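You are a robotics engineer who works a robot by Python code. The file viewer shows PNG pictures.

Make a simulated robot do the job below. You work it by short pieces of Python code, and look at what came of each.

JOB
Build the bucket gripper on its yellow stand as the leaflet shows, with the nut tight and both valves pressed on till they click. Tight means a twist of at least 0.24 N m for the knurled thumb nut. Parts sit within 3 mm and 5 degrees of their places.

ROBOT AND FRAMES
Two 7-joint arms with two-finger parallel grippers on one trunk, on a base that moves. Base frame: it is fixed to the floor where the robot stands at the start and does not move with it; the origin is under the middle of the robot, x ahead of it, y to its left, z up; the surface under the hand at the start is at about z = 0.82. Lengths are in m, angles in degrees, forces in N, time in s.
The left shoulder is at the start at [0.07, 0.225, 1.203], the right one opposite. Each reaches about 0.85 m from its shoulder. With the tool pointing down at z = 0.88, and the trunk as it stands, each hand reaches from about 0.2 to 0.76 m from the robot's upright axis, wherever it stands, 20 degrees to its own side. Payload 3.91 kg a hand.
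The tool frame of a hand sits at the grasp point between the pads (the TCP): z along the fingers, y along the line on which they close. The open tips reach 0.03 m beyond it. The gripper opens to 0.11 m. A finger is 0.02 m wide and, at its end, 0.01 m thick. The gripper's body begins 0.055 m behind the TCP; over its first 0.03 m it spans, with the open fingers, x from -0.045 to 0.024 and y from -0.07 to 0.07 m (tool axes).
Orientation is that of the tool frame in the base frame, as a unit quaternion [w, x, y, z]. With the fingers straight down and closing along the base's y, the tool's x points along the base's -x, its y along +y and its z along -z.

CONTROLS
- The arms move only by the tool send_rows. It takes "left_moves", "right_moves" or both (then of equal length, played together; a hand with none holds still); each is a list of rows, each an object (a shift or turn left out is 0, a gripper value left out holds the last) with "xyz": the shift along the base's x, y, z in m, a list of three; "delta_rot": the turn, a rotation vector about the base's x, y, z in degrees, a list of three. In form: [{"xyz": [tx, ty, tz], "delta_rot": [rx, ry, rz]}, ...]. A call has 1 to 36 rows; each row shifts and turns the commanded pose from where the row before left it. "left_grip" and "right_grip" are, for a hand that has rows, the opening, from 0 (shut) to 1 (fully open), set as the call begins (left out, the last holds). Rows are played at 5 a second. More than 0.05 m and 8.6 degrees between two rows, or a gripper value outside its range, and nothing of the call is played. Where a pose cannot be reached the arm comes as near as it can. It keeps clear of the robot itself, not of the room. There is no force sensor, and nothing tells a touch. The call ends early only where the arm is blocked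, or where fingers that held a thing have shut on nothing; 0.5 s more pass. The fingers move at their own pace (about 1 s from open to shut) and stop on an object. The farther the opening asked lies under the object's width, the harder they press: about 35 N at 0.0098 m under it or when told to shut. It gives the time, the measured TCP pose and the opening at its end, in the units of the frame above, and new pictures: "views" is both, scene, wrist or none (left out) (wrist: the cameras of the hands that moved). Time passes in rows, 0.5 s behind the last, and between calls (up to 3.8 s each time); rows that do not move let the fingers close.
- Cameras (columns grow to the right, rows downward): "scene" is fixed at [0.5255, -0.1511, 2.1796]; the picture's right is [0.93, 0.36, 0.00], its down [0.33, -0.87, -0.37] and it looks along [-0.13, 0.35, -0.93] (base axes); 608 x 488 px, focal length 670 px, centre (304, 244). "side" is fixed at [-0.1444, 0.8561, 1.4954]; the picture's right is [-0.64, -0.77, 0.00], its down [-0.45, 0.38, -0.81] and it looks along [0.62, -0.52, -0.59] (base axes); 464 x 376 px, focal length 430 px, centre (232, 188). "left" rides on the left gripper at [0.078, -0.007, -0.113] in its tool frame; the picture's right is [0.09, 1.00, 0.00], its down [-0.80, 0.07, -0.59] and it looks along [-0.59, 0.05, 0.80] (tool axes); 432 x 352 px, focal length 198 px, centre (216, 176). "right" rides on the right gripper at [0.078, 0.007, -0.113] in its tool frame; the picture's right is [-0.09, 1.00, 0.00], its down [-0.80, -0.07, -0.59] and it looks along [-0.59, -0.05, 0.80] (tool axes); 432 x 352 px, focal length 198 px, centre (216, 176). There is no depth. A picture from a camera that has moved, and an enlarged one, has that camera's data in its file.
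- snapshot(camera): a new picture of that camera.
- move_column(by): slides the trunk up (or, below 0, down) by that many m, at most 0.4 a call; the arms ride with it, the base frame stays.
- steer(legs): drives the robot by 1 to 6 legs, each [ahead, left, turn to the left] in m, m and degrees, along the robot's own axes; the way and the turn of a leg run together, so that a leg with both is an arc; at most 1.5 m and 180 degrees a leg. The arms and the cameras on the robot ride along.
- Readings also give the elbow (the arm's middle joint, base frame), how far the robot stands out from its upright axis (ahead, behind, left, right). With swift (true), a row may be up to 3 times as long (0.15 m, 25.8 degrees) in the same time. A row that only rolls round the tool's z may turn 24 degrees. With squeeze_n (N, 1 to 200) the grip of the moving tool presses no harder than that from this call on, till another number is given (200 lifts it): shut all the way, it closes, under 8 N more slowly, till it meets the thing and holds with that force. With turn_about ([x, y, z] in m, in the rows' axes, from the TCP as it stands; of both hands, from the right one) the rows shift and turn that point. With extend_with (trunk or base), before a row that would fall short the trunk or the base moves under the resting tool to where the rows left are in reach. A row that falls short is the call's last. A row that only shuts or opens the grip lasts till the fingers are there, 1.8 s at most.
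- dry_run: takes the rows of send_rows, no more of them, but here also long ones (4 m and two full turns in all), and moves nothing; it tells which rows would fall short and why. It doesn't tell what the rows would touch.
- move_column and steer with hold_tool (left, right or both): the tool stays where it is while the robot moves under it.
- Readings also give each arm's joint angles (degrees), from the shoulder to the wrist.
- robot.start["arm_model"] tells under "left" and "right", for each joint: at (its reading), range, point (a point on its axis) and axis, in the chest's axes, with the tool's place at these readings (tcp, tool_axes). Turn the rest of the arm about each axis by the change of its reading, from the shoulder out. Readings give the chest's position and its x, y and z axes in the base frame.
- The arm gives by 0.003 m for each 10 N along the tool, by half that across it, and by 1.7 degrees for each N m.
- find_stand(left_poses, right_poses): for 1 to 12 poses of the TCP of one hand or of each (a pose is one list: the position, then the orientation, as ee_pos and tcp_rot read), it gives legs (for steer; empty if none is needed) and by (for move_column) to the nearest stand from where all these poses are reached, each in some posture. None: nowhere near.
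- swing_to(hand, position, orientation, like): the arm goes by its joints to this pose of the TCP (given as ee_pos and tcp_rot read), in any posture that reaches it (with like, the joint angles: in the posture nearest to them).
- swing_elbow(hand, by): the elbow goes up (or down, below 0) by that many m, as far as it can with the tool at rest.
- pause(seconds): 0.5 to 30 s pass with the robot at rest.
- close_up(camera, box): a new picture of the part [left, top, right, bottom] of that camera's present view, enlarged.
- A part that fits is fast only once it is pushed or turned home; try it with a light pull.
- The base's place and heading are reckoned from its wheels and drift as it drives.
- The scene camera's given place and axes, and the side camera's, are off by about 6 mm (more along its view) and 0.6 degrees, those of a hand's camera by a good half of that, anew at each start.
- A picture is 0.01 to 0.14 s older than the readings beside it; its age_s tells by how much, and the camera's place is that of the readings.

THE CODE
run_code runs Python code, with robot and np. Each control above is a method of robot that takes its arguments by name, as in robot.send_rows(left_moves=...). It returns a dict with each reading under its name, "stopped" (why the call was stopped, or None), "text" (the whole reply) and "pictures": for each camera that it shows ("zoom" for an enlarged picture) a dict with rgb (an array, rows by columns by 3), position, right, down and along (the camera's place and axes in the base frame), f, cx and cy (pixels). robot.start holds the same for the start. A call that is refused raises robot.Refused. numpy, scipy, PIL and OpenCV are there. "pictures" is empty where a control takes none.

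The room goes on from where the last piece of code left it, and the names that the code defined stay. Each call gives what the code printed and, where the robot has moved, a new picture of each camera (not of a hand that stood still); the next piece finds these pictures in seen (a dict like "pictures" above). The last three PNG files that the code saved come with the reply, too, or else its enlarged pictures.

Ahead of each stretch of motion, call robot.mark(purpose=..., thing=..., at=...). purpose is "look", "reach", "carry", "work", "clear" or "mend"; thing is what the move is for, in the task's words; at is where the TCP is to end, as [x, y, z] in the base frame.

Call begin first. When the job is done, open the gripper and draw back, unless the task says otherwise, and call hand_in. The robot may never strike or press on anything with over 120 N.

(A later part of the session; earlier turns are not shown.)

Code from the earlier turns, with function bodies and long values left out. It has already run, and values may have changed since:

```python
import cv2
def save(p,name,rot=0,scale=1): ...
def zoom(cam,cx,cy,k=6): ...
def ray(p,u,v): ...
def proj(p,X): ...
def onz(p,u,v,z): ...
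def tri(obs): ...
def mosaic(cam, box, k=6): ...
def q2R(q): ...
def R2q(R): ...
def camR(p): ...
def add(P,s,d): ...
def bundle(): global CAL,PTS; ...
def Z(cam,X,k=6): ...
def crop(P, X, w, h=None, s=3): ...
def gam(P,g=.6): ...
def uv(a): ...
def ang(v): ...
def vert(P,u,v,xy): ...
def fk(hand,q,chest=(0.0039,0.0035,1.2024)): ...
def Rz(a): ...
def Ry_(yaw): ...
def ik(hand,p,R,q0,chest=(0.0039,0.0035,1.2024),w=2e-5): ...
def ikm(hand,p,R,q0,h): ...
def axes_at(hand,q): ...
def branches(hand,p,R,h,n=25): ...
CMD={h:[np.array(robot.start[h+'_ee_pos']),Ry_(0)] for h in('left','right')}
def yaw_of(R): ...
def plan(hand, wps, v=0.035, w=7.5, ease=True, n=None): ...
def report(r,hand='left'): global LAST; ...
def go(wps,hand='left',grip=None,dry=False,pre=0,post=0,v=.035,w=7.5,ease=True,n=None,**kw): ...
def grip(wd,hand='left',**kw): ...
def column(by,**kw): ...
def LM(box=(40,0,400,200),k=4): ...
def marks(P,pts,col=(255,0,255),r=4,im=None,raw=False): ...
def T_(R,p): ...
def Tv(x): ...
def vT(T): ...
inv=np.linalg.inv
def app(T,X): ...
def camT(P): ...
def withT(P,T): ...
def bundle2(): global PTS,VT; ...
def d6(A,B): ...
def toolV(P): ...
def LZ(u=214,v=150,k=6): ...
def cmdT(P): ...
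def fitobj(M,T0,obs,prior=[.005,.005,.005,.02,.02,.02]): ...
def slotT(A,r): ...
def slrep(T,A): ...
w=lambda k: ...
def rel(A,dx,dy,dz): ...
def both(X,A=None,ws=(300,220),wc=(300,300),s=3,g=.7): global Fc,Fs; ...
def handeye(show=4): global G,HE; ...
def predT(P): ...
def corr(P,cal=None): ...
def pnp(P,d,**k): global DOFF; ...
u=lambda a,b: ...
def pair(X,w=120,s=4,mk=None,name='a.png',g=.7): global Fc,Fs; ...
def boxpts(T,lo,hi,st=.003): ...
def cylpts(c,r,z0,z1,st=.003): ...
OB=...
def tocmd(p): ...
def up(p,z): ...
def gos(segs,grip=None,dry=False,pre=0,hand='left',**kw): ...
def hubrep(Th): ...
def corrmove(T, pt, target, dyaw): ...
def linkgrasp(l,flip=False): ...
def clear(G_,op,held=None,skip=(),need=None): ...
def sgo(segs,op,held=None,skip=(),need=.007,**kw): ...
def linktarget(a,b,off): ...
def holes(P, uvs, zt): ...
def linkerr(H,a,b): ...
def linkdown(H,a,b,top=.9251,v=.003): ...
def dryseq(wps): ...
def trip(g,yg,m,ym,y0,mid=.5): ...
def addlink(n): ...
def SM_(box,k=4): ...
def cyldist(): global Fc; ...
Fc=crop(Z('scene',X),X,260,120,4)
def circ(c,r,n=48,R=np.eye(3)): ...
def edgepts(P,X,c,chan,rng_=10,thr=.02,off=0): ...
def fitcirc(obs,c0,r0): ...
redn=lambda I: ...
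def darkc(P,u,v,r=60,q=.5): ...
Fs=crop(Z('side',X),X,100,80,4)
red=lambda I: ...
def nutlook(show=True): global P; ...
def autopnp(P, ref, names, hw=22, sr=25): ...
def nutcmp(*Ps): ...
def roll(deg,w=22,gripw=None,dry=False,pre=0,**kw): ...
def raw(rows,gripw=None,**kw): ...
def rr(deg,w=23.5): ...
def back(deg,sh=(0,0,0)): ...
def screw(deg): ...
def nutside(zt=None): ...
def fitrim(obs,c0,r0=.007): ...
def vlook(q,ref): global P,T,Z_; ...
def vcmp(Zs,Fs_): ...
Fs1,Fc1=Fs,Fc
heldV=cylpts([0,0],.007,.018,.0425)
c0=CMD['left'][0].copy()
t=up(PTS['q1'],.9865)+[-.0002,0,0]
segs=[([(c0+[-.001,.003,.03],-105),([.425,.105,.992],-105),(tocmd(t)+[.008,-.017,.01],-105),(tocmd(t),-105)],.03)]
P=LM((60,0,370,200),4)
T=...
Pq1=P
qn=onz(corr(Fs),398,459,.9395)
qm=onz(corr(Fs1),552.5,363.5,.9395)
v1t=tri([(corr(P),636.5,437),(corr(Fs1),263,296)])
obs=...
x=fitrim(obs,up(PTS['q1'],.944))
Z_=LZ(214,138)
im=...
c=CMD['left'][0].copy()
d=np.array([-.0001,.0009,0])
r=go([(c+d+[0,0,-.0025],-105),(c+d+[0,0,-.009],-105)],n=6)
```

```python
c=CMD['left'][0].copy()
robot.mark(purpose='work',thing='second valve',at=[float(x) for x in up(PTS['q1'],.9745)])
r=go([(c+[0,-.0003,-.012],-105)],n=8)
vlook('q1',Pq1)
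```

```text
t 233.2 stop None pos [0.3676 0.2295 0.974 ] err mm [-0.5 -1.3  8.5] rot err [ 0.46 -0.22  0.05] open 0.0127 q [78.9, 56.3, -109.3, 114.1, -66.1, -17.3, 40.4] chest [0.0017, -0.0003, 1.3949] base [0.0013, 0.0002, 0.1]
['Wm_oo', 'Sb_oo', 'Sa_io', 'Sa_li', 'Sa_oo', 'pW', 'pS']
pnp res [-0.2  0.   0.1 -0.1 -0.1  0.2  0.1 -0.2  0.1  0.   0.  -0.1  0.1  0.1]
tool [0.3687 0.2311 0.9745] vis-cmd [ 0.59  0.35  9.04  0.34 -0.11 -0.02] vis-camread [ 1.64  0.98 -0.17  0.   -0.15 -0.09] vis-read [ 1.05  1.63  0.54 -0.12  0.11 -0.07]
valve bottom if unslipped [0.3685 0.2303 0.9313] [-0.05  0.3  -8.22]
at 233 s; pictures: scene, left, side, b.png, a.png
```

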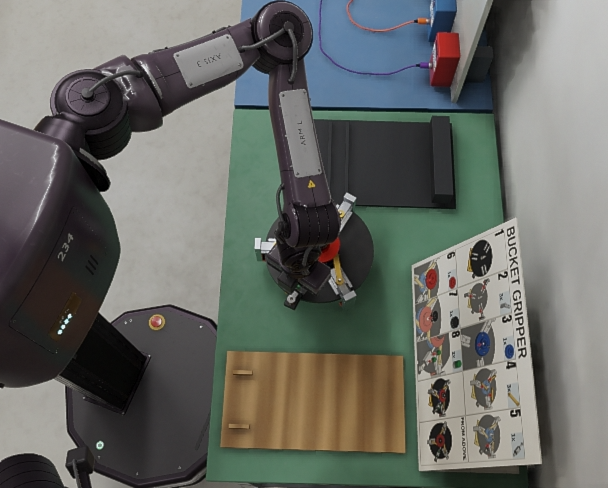

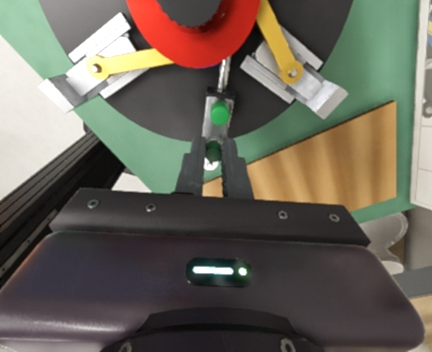

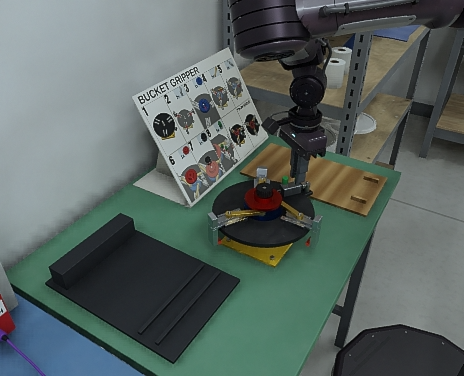

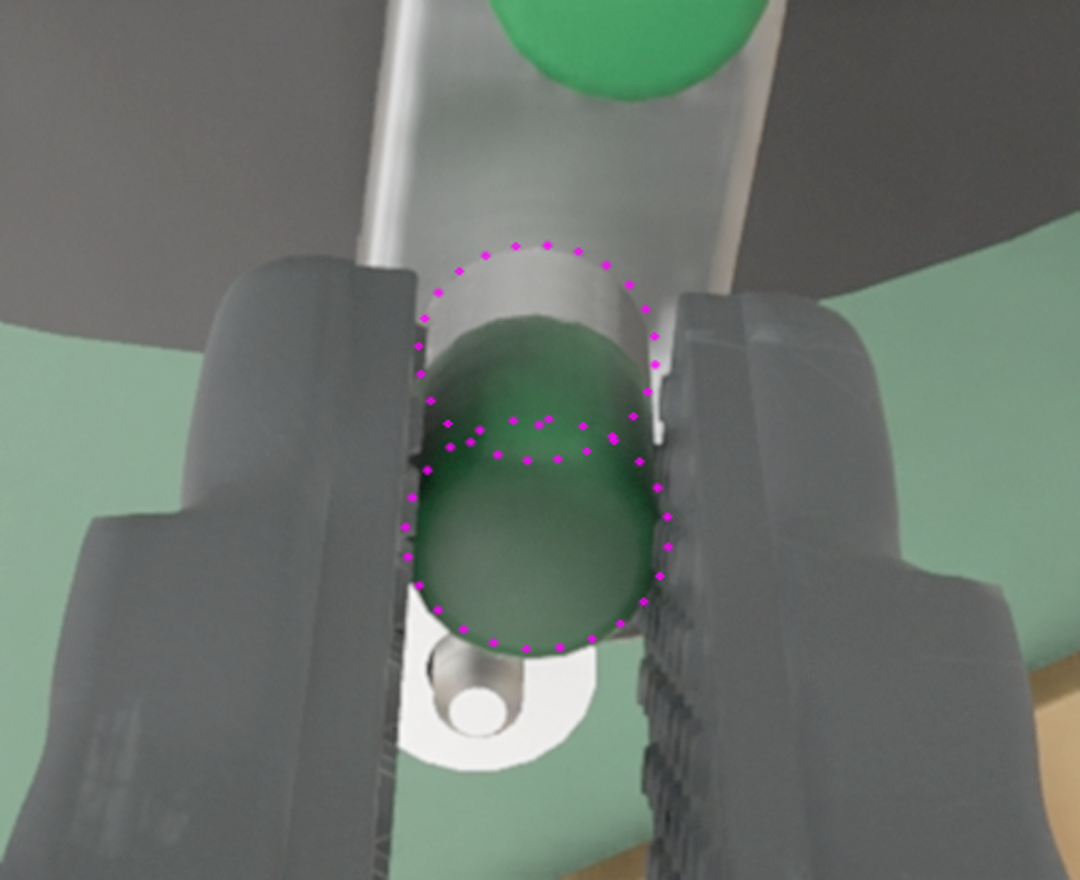

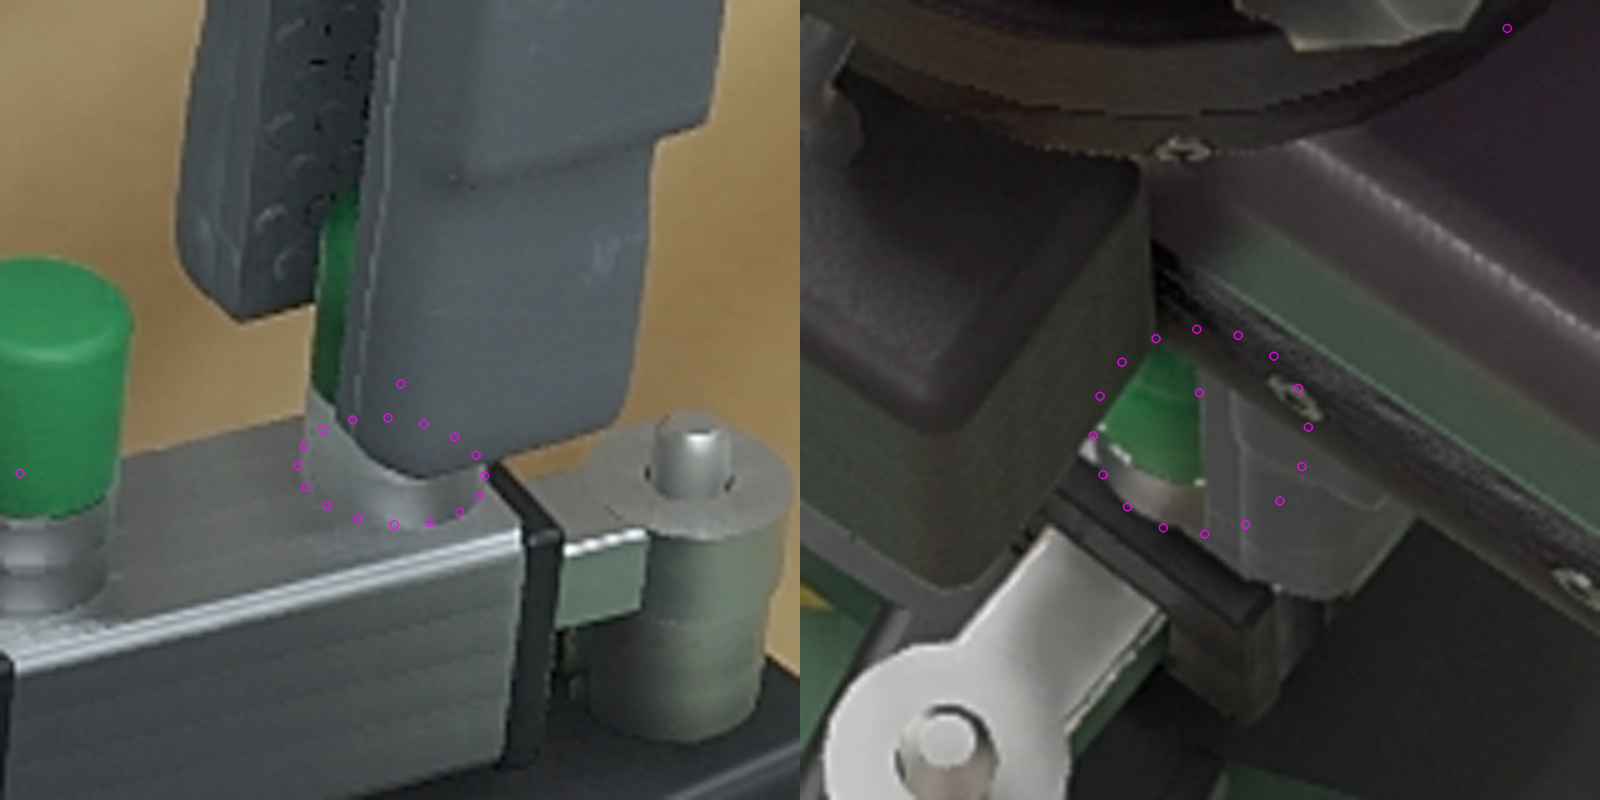

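```python
c=CMD['left'][0].copy();Za,Fa=Z_,Fs
r=go([(c+[-.0004,.0003,.0103],-105)],n=4)
vlook('q1',Pq1)
vcmp([Za,Z_],[Fa,Fs])
pair((PTS['q1']+PTS['q2'])/2+[0,-.008,-.005],260,3,mk=[PTS['anchor']],name='c.png')
```

```text
t 234.3 stop None pos [0.3657 0.2297 0.9767] err mm [-2.  -1.4  0.9] rot err [ 0.07 -0.09  0.05] open 0.0127 q [79.1, 57.2, -109.1, 115.4, -66.2, -17.5, 40.7] chest [0.0052, -0.0002, 1.3948] base [0.0014, 0.0002, 0.1]
['Wp_io', 'Wp_oo', 'Wm_oo', 'Sb_oo', 'Sa_io', 'Sa_li', 'Sa_oo', 'pW', 'pS']
pnp res [ 0.2  0.1  0.1 -0.   0.2 -0.1  0.   0.3 -0.1 -0.  -0.4  0.1 -0.   0.2  0.  -0.1  0.2 -0.6]
tool [0.3682 0.2314 0.9769] vis-cmd [ 0.49  0.32  1.11  0.08 -0.2  -0.01] vis-camread [ 2.49 -0.17  0.29  0.08 -0.03 -0.1 ] vis-read [ 2.45  1.7   0.21  0.01 -0.11 -0.05]
valve bottom if unslipped [0.368  0.2303 0.9336] [-0.48  0.37 -5.85]
at 234 s; pictures: scene, side, b.png, a.png, c.png
```

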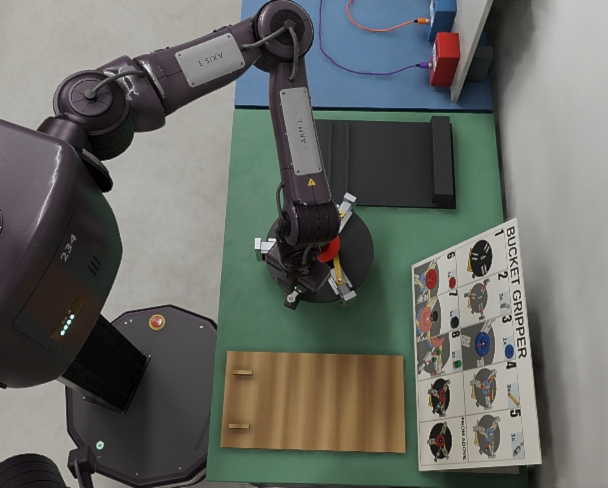

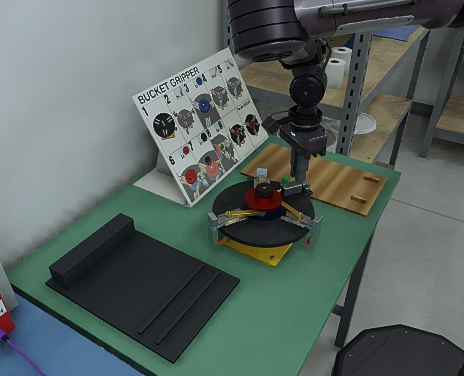

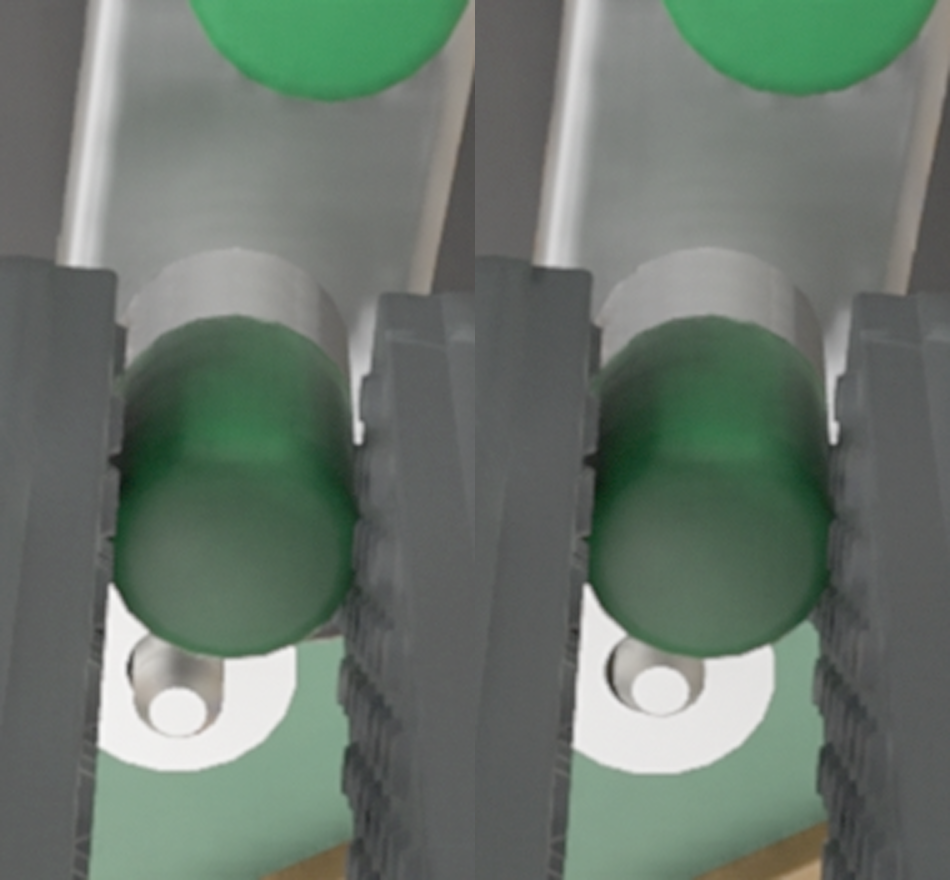

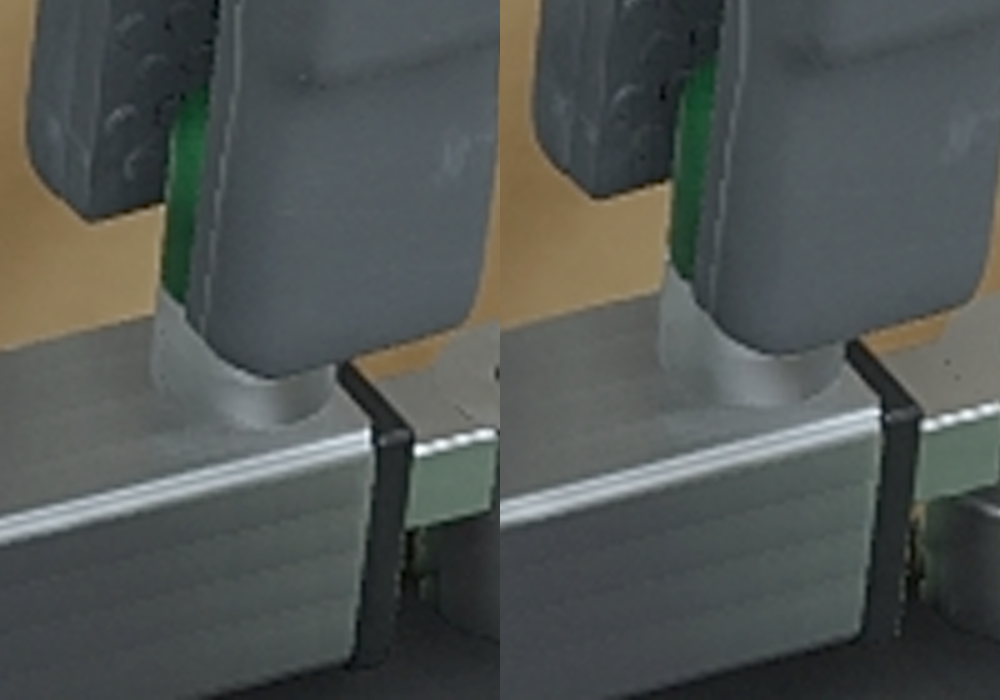

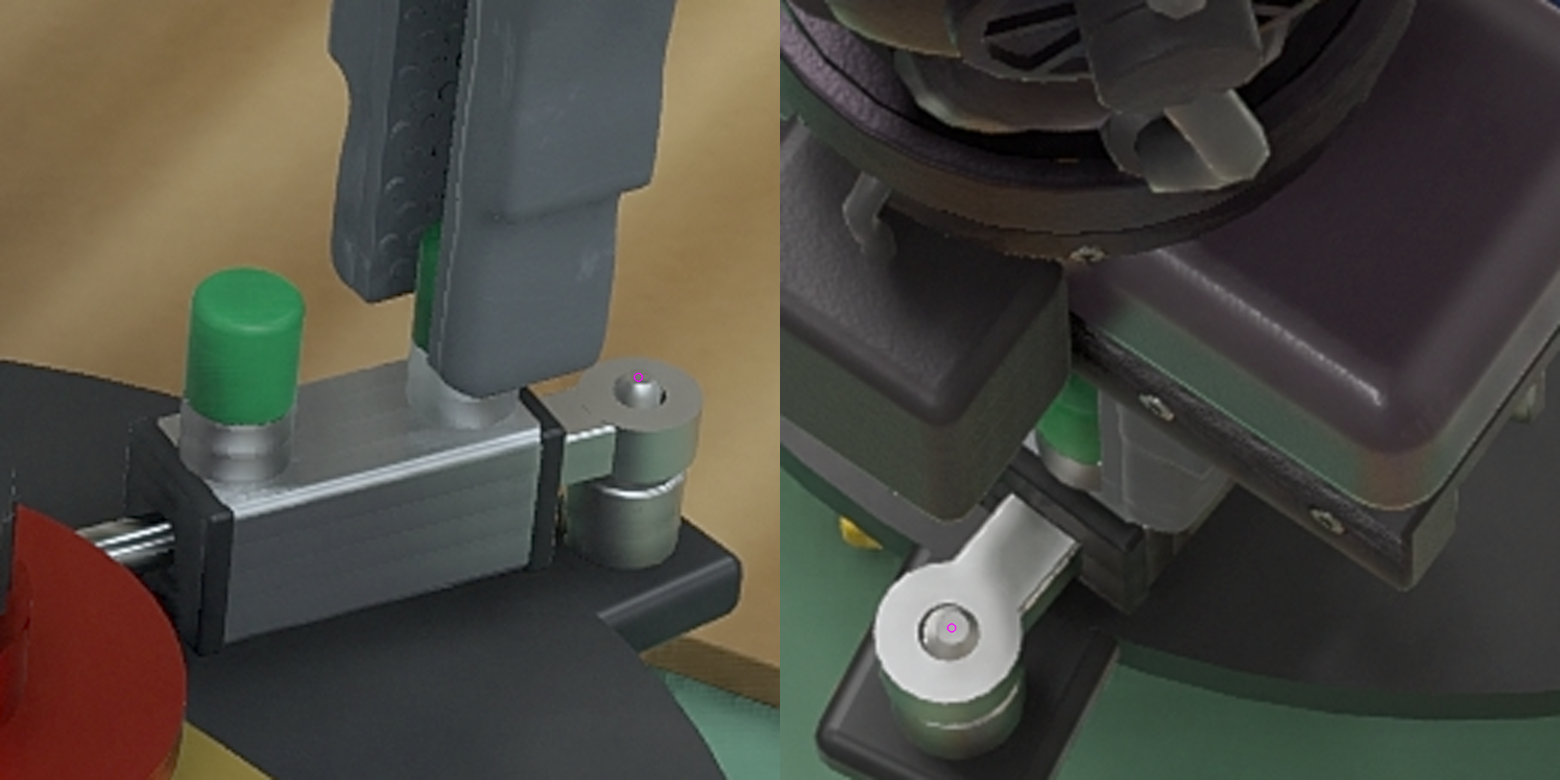

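```python
c=CMD['left'][0].copy()
r=go([(c+[.0003,-.0001,-.0036],-105)],n=2)
OB['val2']=cylpts(PTS['q1'],.007,.9315,.9556);OB['val1']=cylpts(PTS['q2'],.007,.9315,.9556)
end=np.array([.29,.25,1.10])
robot.mark(purpose='clear',thing='second valve',at=[float(x) for x in end])
r=grip(.04)
c0=CMD['left'][0].copy()
segs=[([(c0+[0,0,.03],-105),(end,-105)],.03)]
G_=gos(segs,dry=True);clear(G_,.11,None,(),.006)
r=sgo(segs,.04,need=.006,grip=.11)
S=SM_((245,185,385,320),6);save(gam(S,.8),'c.png')
Q=mosaic('side',[200,160,330,270],6);Q['cam']='side';Q['view']='side';save(cv2.resize(gam(Q,.7)['rgb'],None,fx=1.6,fy=1.6,interpolation=cv2.INTER_CUBIC),'b.png')
pair((PTS['q1']+PTS['q2'])/2+[0,-.008,-.002],260,3,mk=[PTS['anchor'],up(PTS['q1'],.9554),up(PTS['q2'],.9554)])
```

```text
t 234.9 stop None pos [0.3662 0.2302 0.9736] err mm [-1.8 -0.8  1.4] rot err [ 0.07 -0.09  0.05] open 0.0127 q [78.8, 56.7, -109.1, 114.8, -66.1, -17.5, 40.5] chest [0.0048, -0.0001, 1.395] base [0.0013, 0.0002, 0.1]
t 235.7 stop None pos [0.3653 0.2296 0.9726] err mm [-2.7 -1.4  0.4] rot err [0.02 0.16 0.14] open 0.0404 q [78.6, 56.7, -109.2, 114.7, -66.0, -17.6, 40.5] chest [0.0052, 0.0004, 1.3944] base [0.0013, 0.0002, 0.1]
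DRY 7 every row is in reach
clear mm,row {'slS': (29.3, 0.0)}
DRY 7 every row is in reach
clear mm,row {'tab': (26.3, 0.0), 'cyl': (13.2, 0.0), 'val1': (20.3, 1.2), 'val2': (12.6, 1.2)}
t 237.5 stop None pos [0.2901 0.2501 1.1023] err mm [0.1 0.1 2.3] rot err [-0.02 -0.16  0.21] open 0.1099 q [101.5, 74.1, -109.9, 142.8, -81.9, -5.4, 53.0] chest [0.003, 0.0008, 1.3941] base [0.0013, 0.0002, 0.1]
at 237 s; pictures: scene, left, side, c.png, b.png, a.png
```

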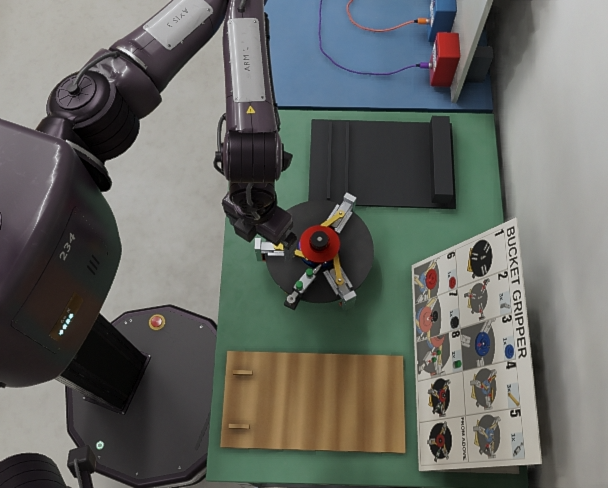

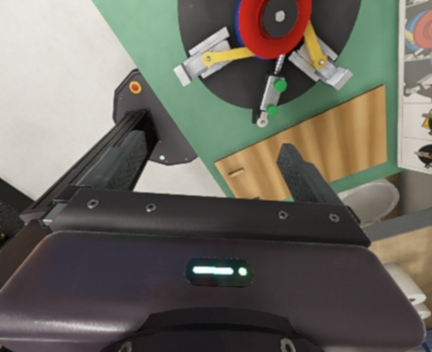

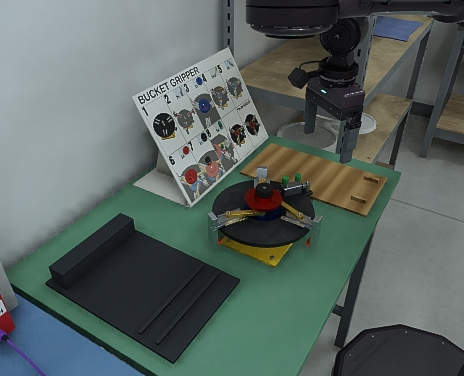

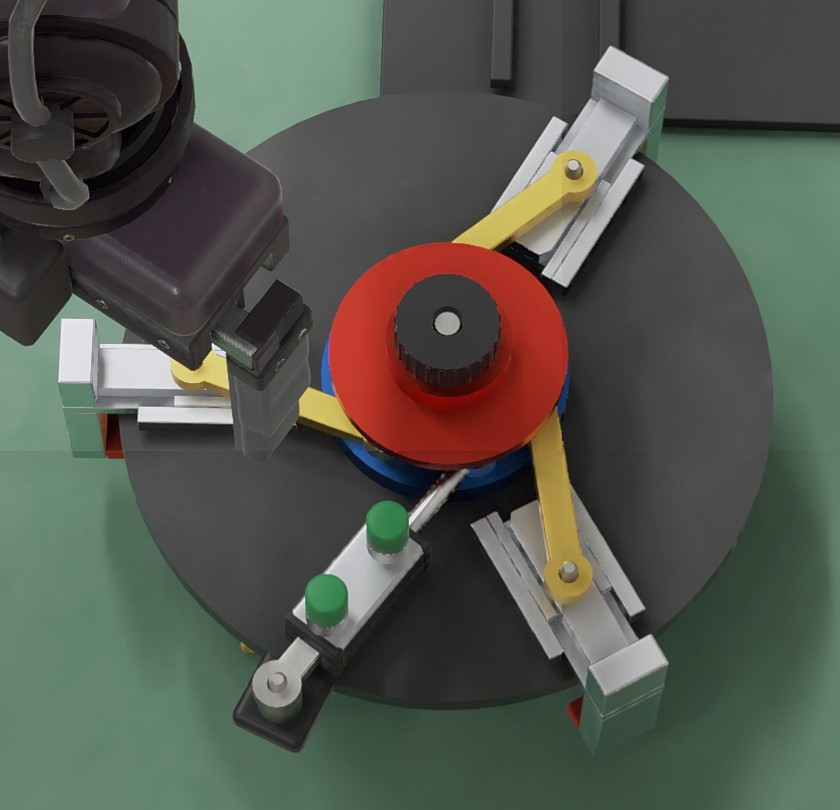

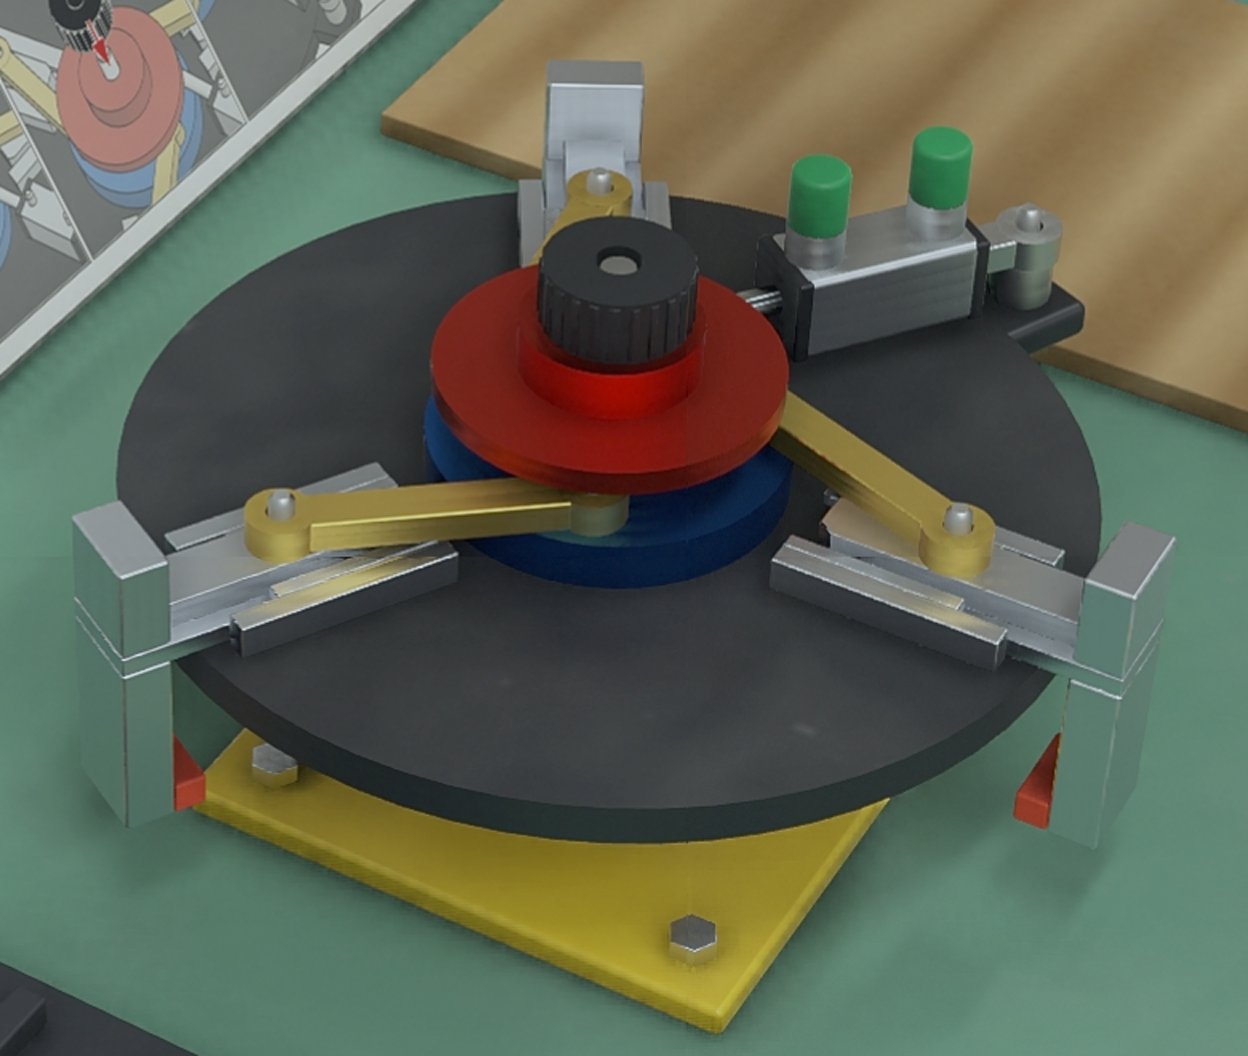

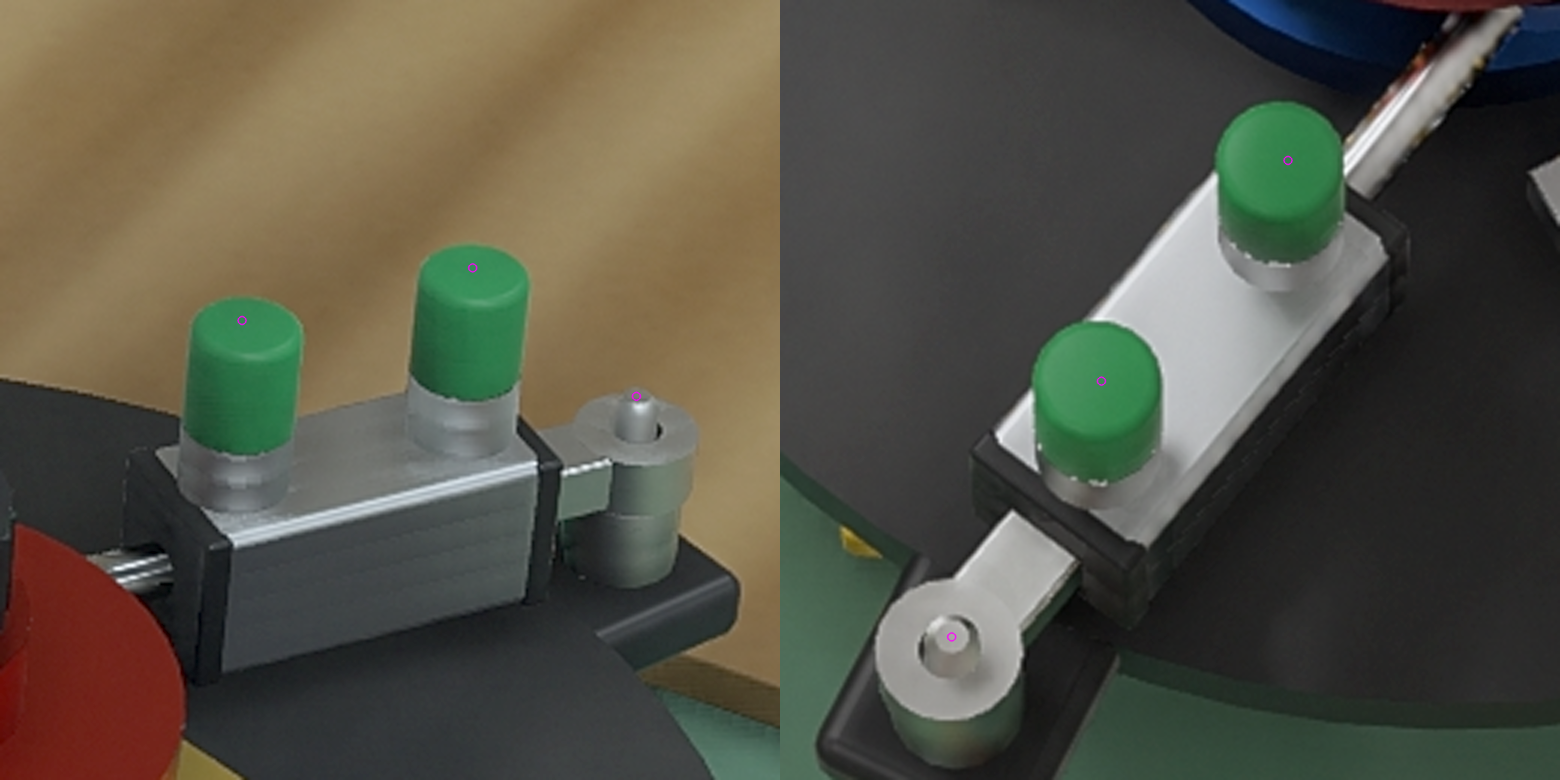

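```python
print(tri([(corr(Fs),246,324),(corr(Fc),1280,160)]),tri([(corr(Fs),475,271),(corr(Fc),1097,380)]))
s0=robot.start['pictures']
save(np.vstack([np.hstack([s0['scene']['rgb'],seen['scene']['rgb']]),np.pad(np.hstack([s0['side']['rgb'],seen['side']['rgb']]),((0,0),(0,288),(0,0)))]),'a.png')
L=SM_((415,415,465,470),6)['rgb'];L=cv2.resize(L,(1000,810),interpolation=cv2.INTER_CUBIC)[:,60:860]
save(np.hstack([L,gam(S,.8)['rgb']]),'b.png')
P=LM((165,0,365,140),6);save(gam(P,.75),'c.png')
```

```text
(array([0.3779, 0.2602, 0.9552]), [np.float64(0.00012510169791535154), np.float64(0.00012510169791541298)]) (array([0.368 , 0.23  , 0.9552]), [np.float64(3.491088615020763e-05), np.float64(3.491088615012104e-05)])
at 237 s; pictures: a.png, b.png, c.png
```

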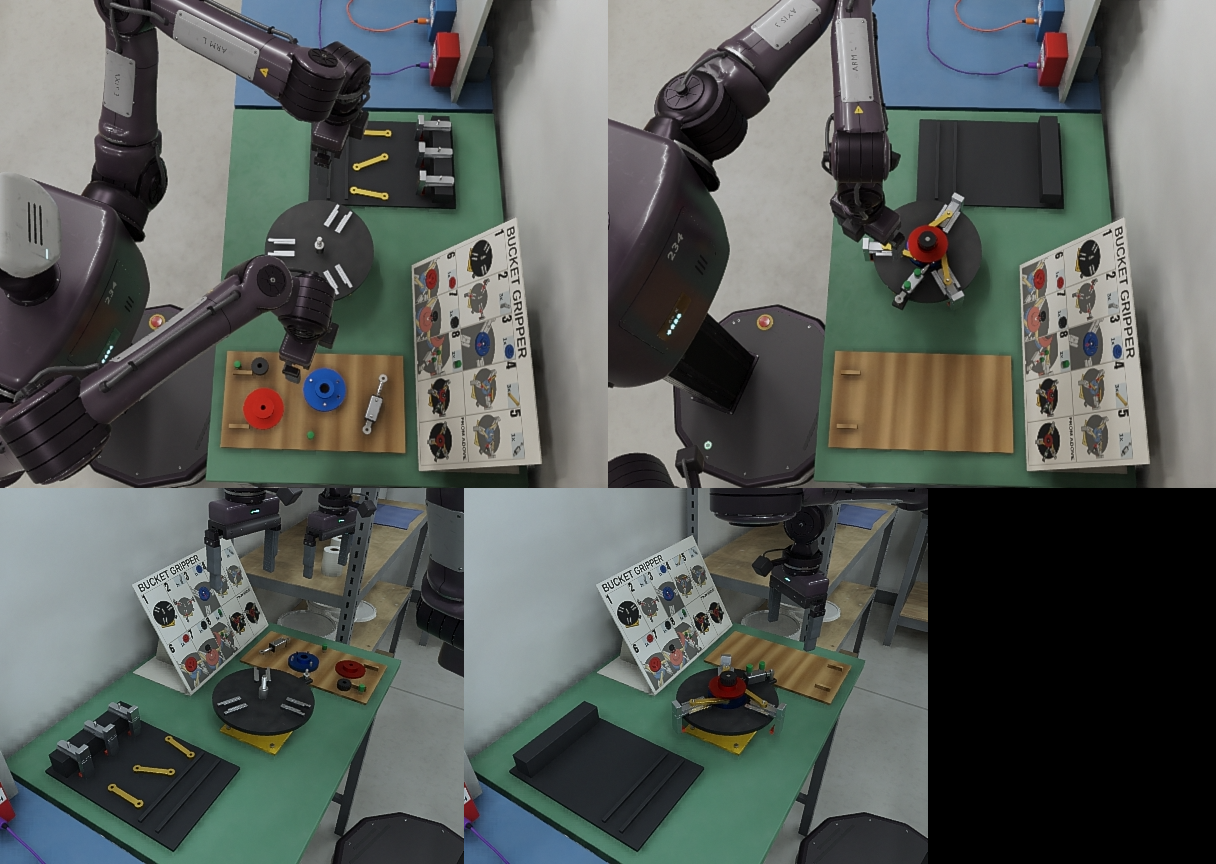

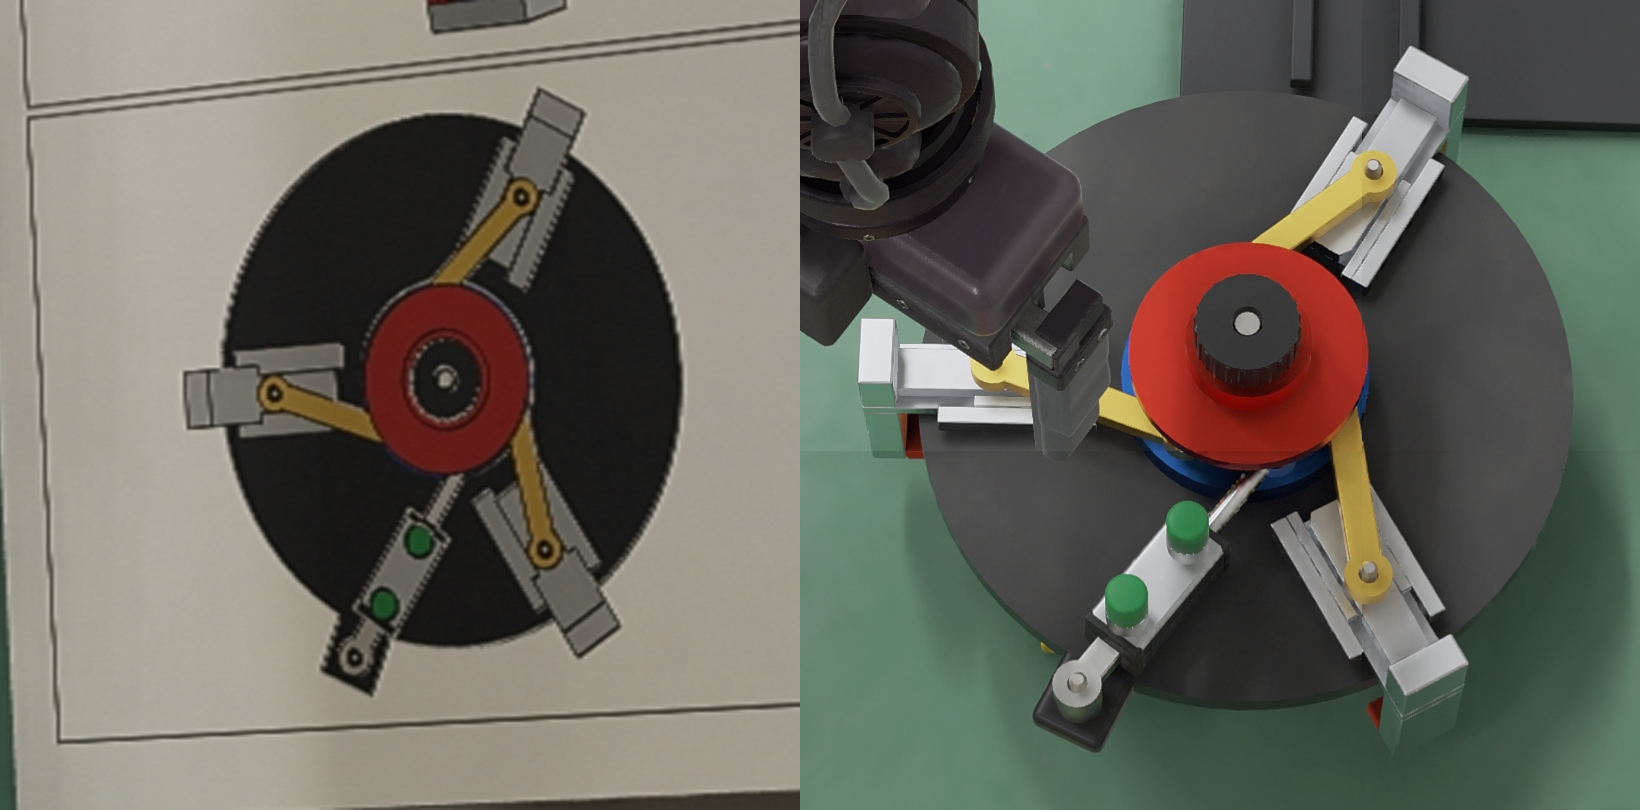

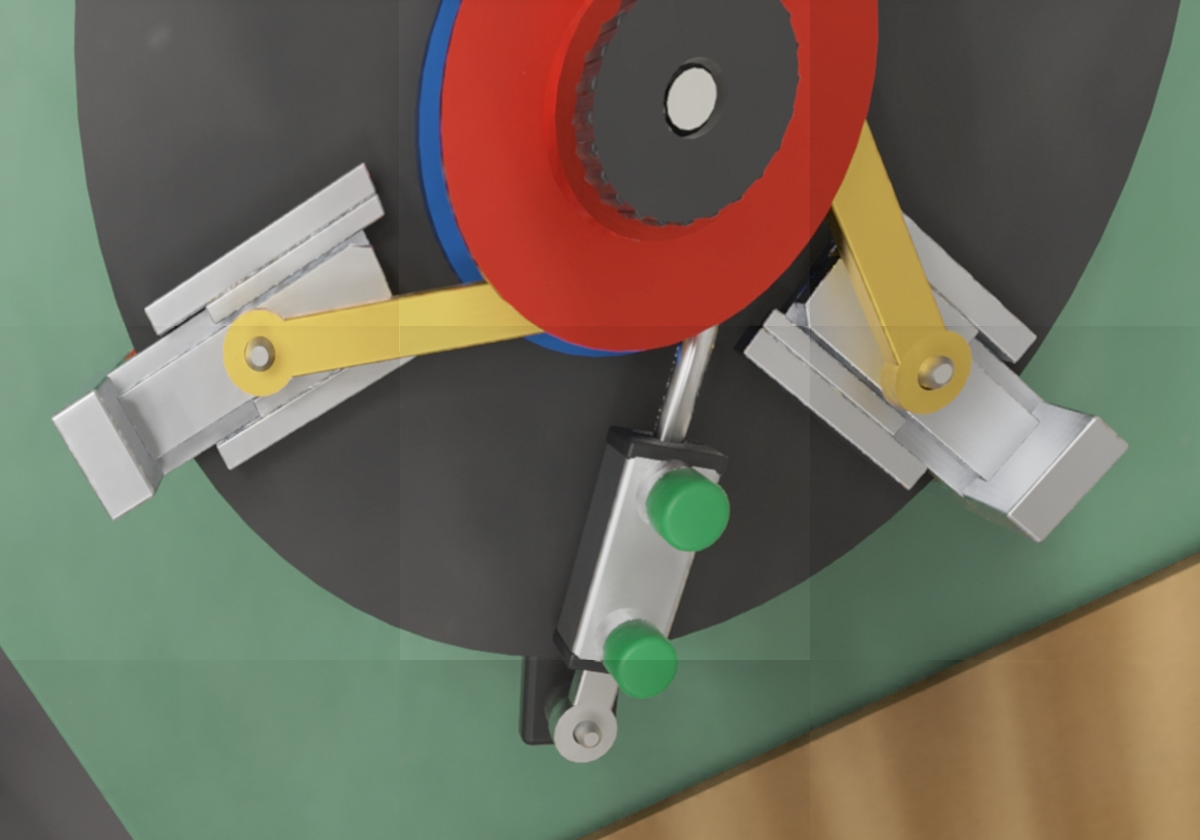

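Request:
hand_in()

```text
Handed in.
```

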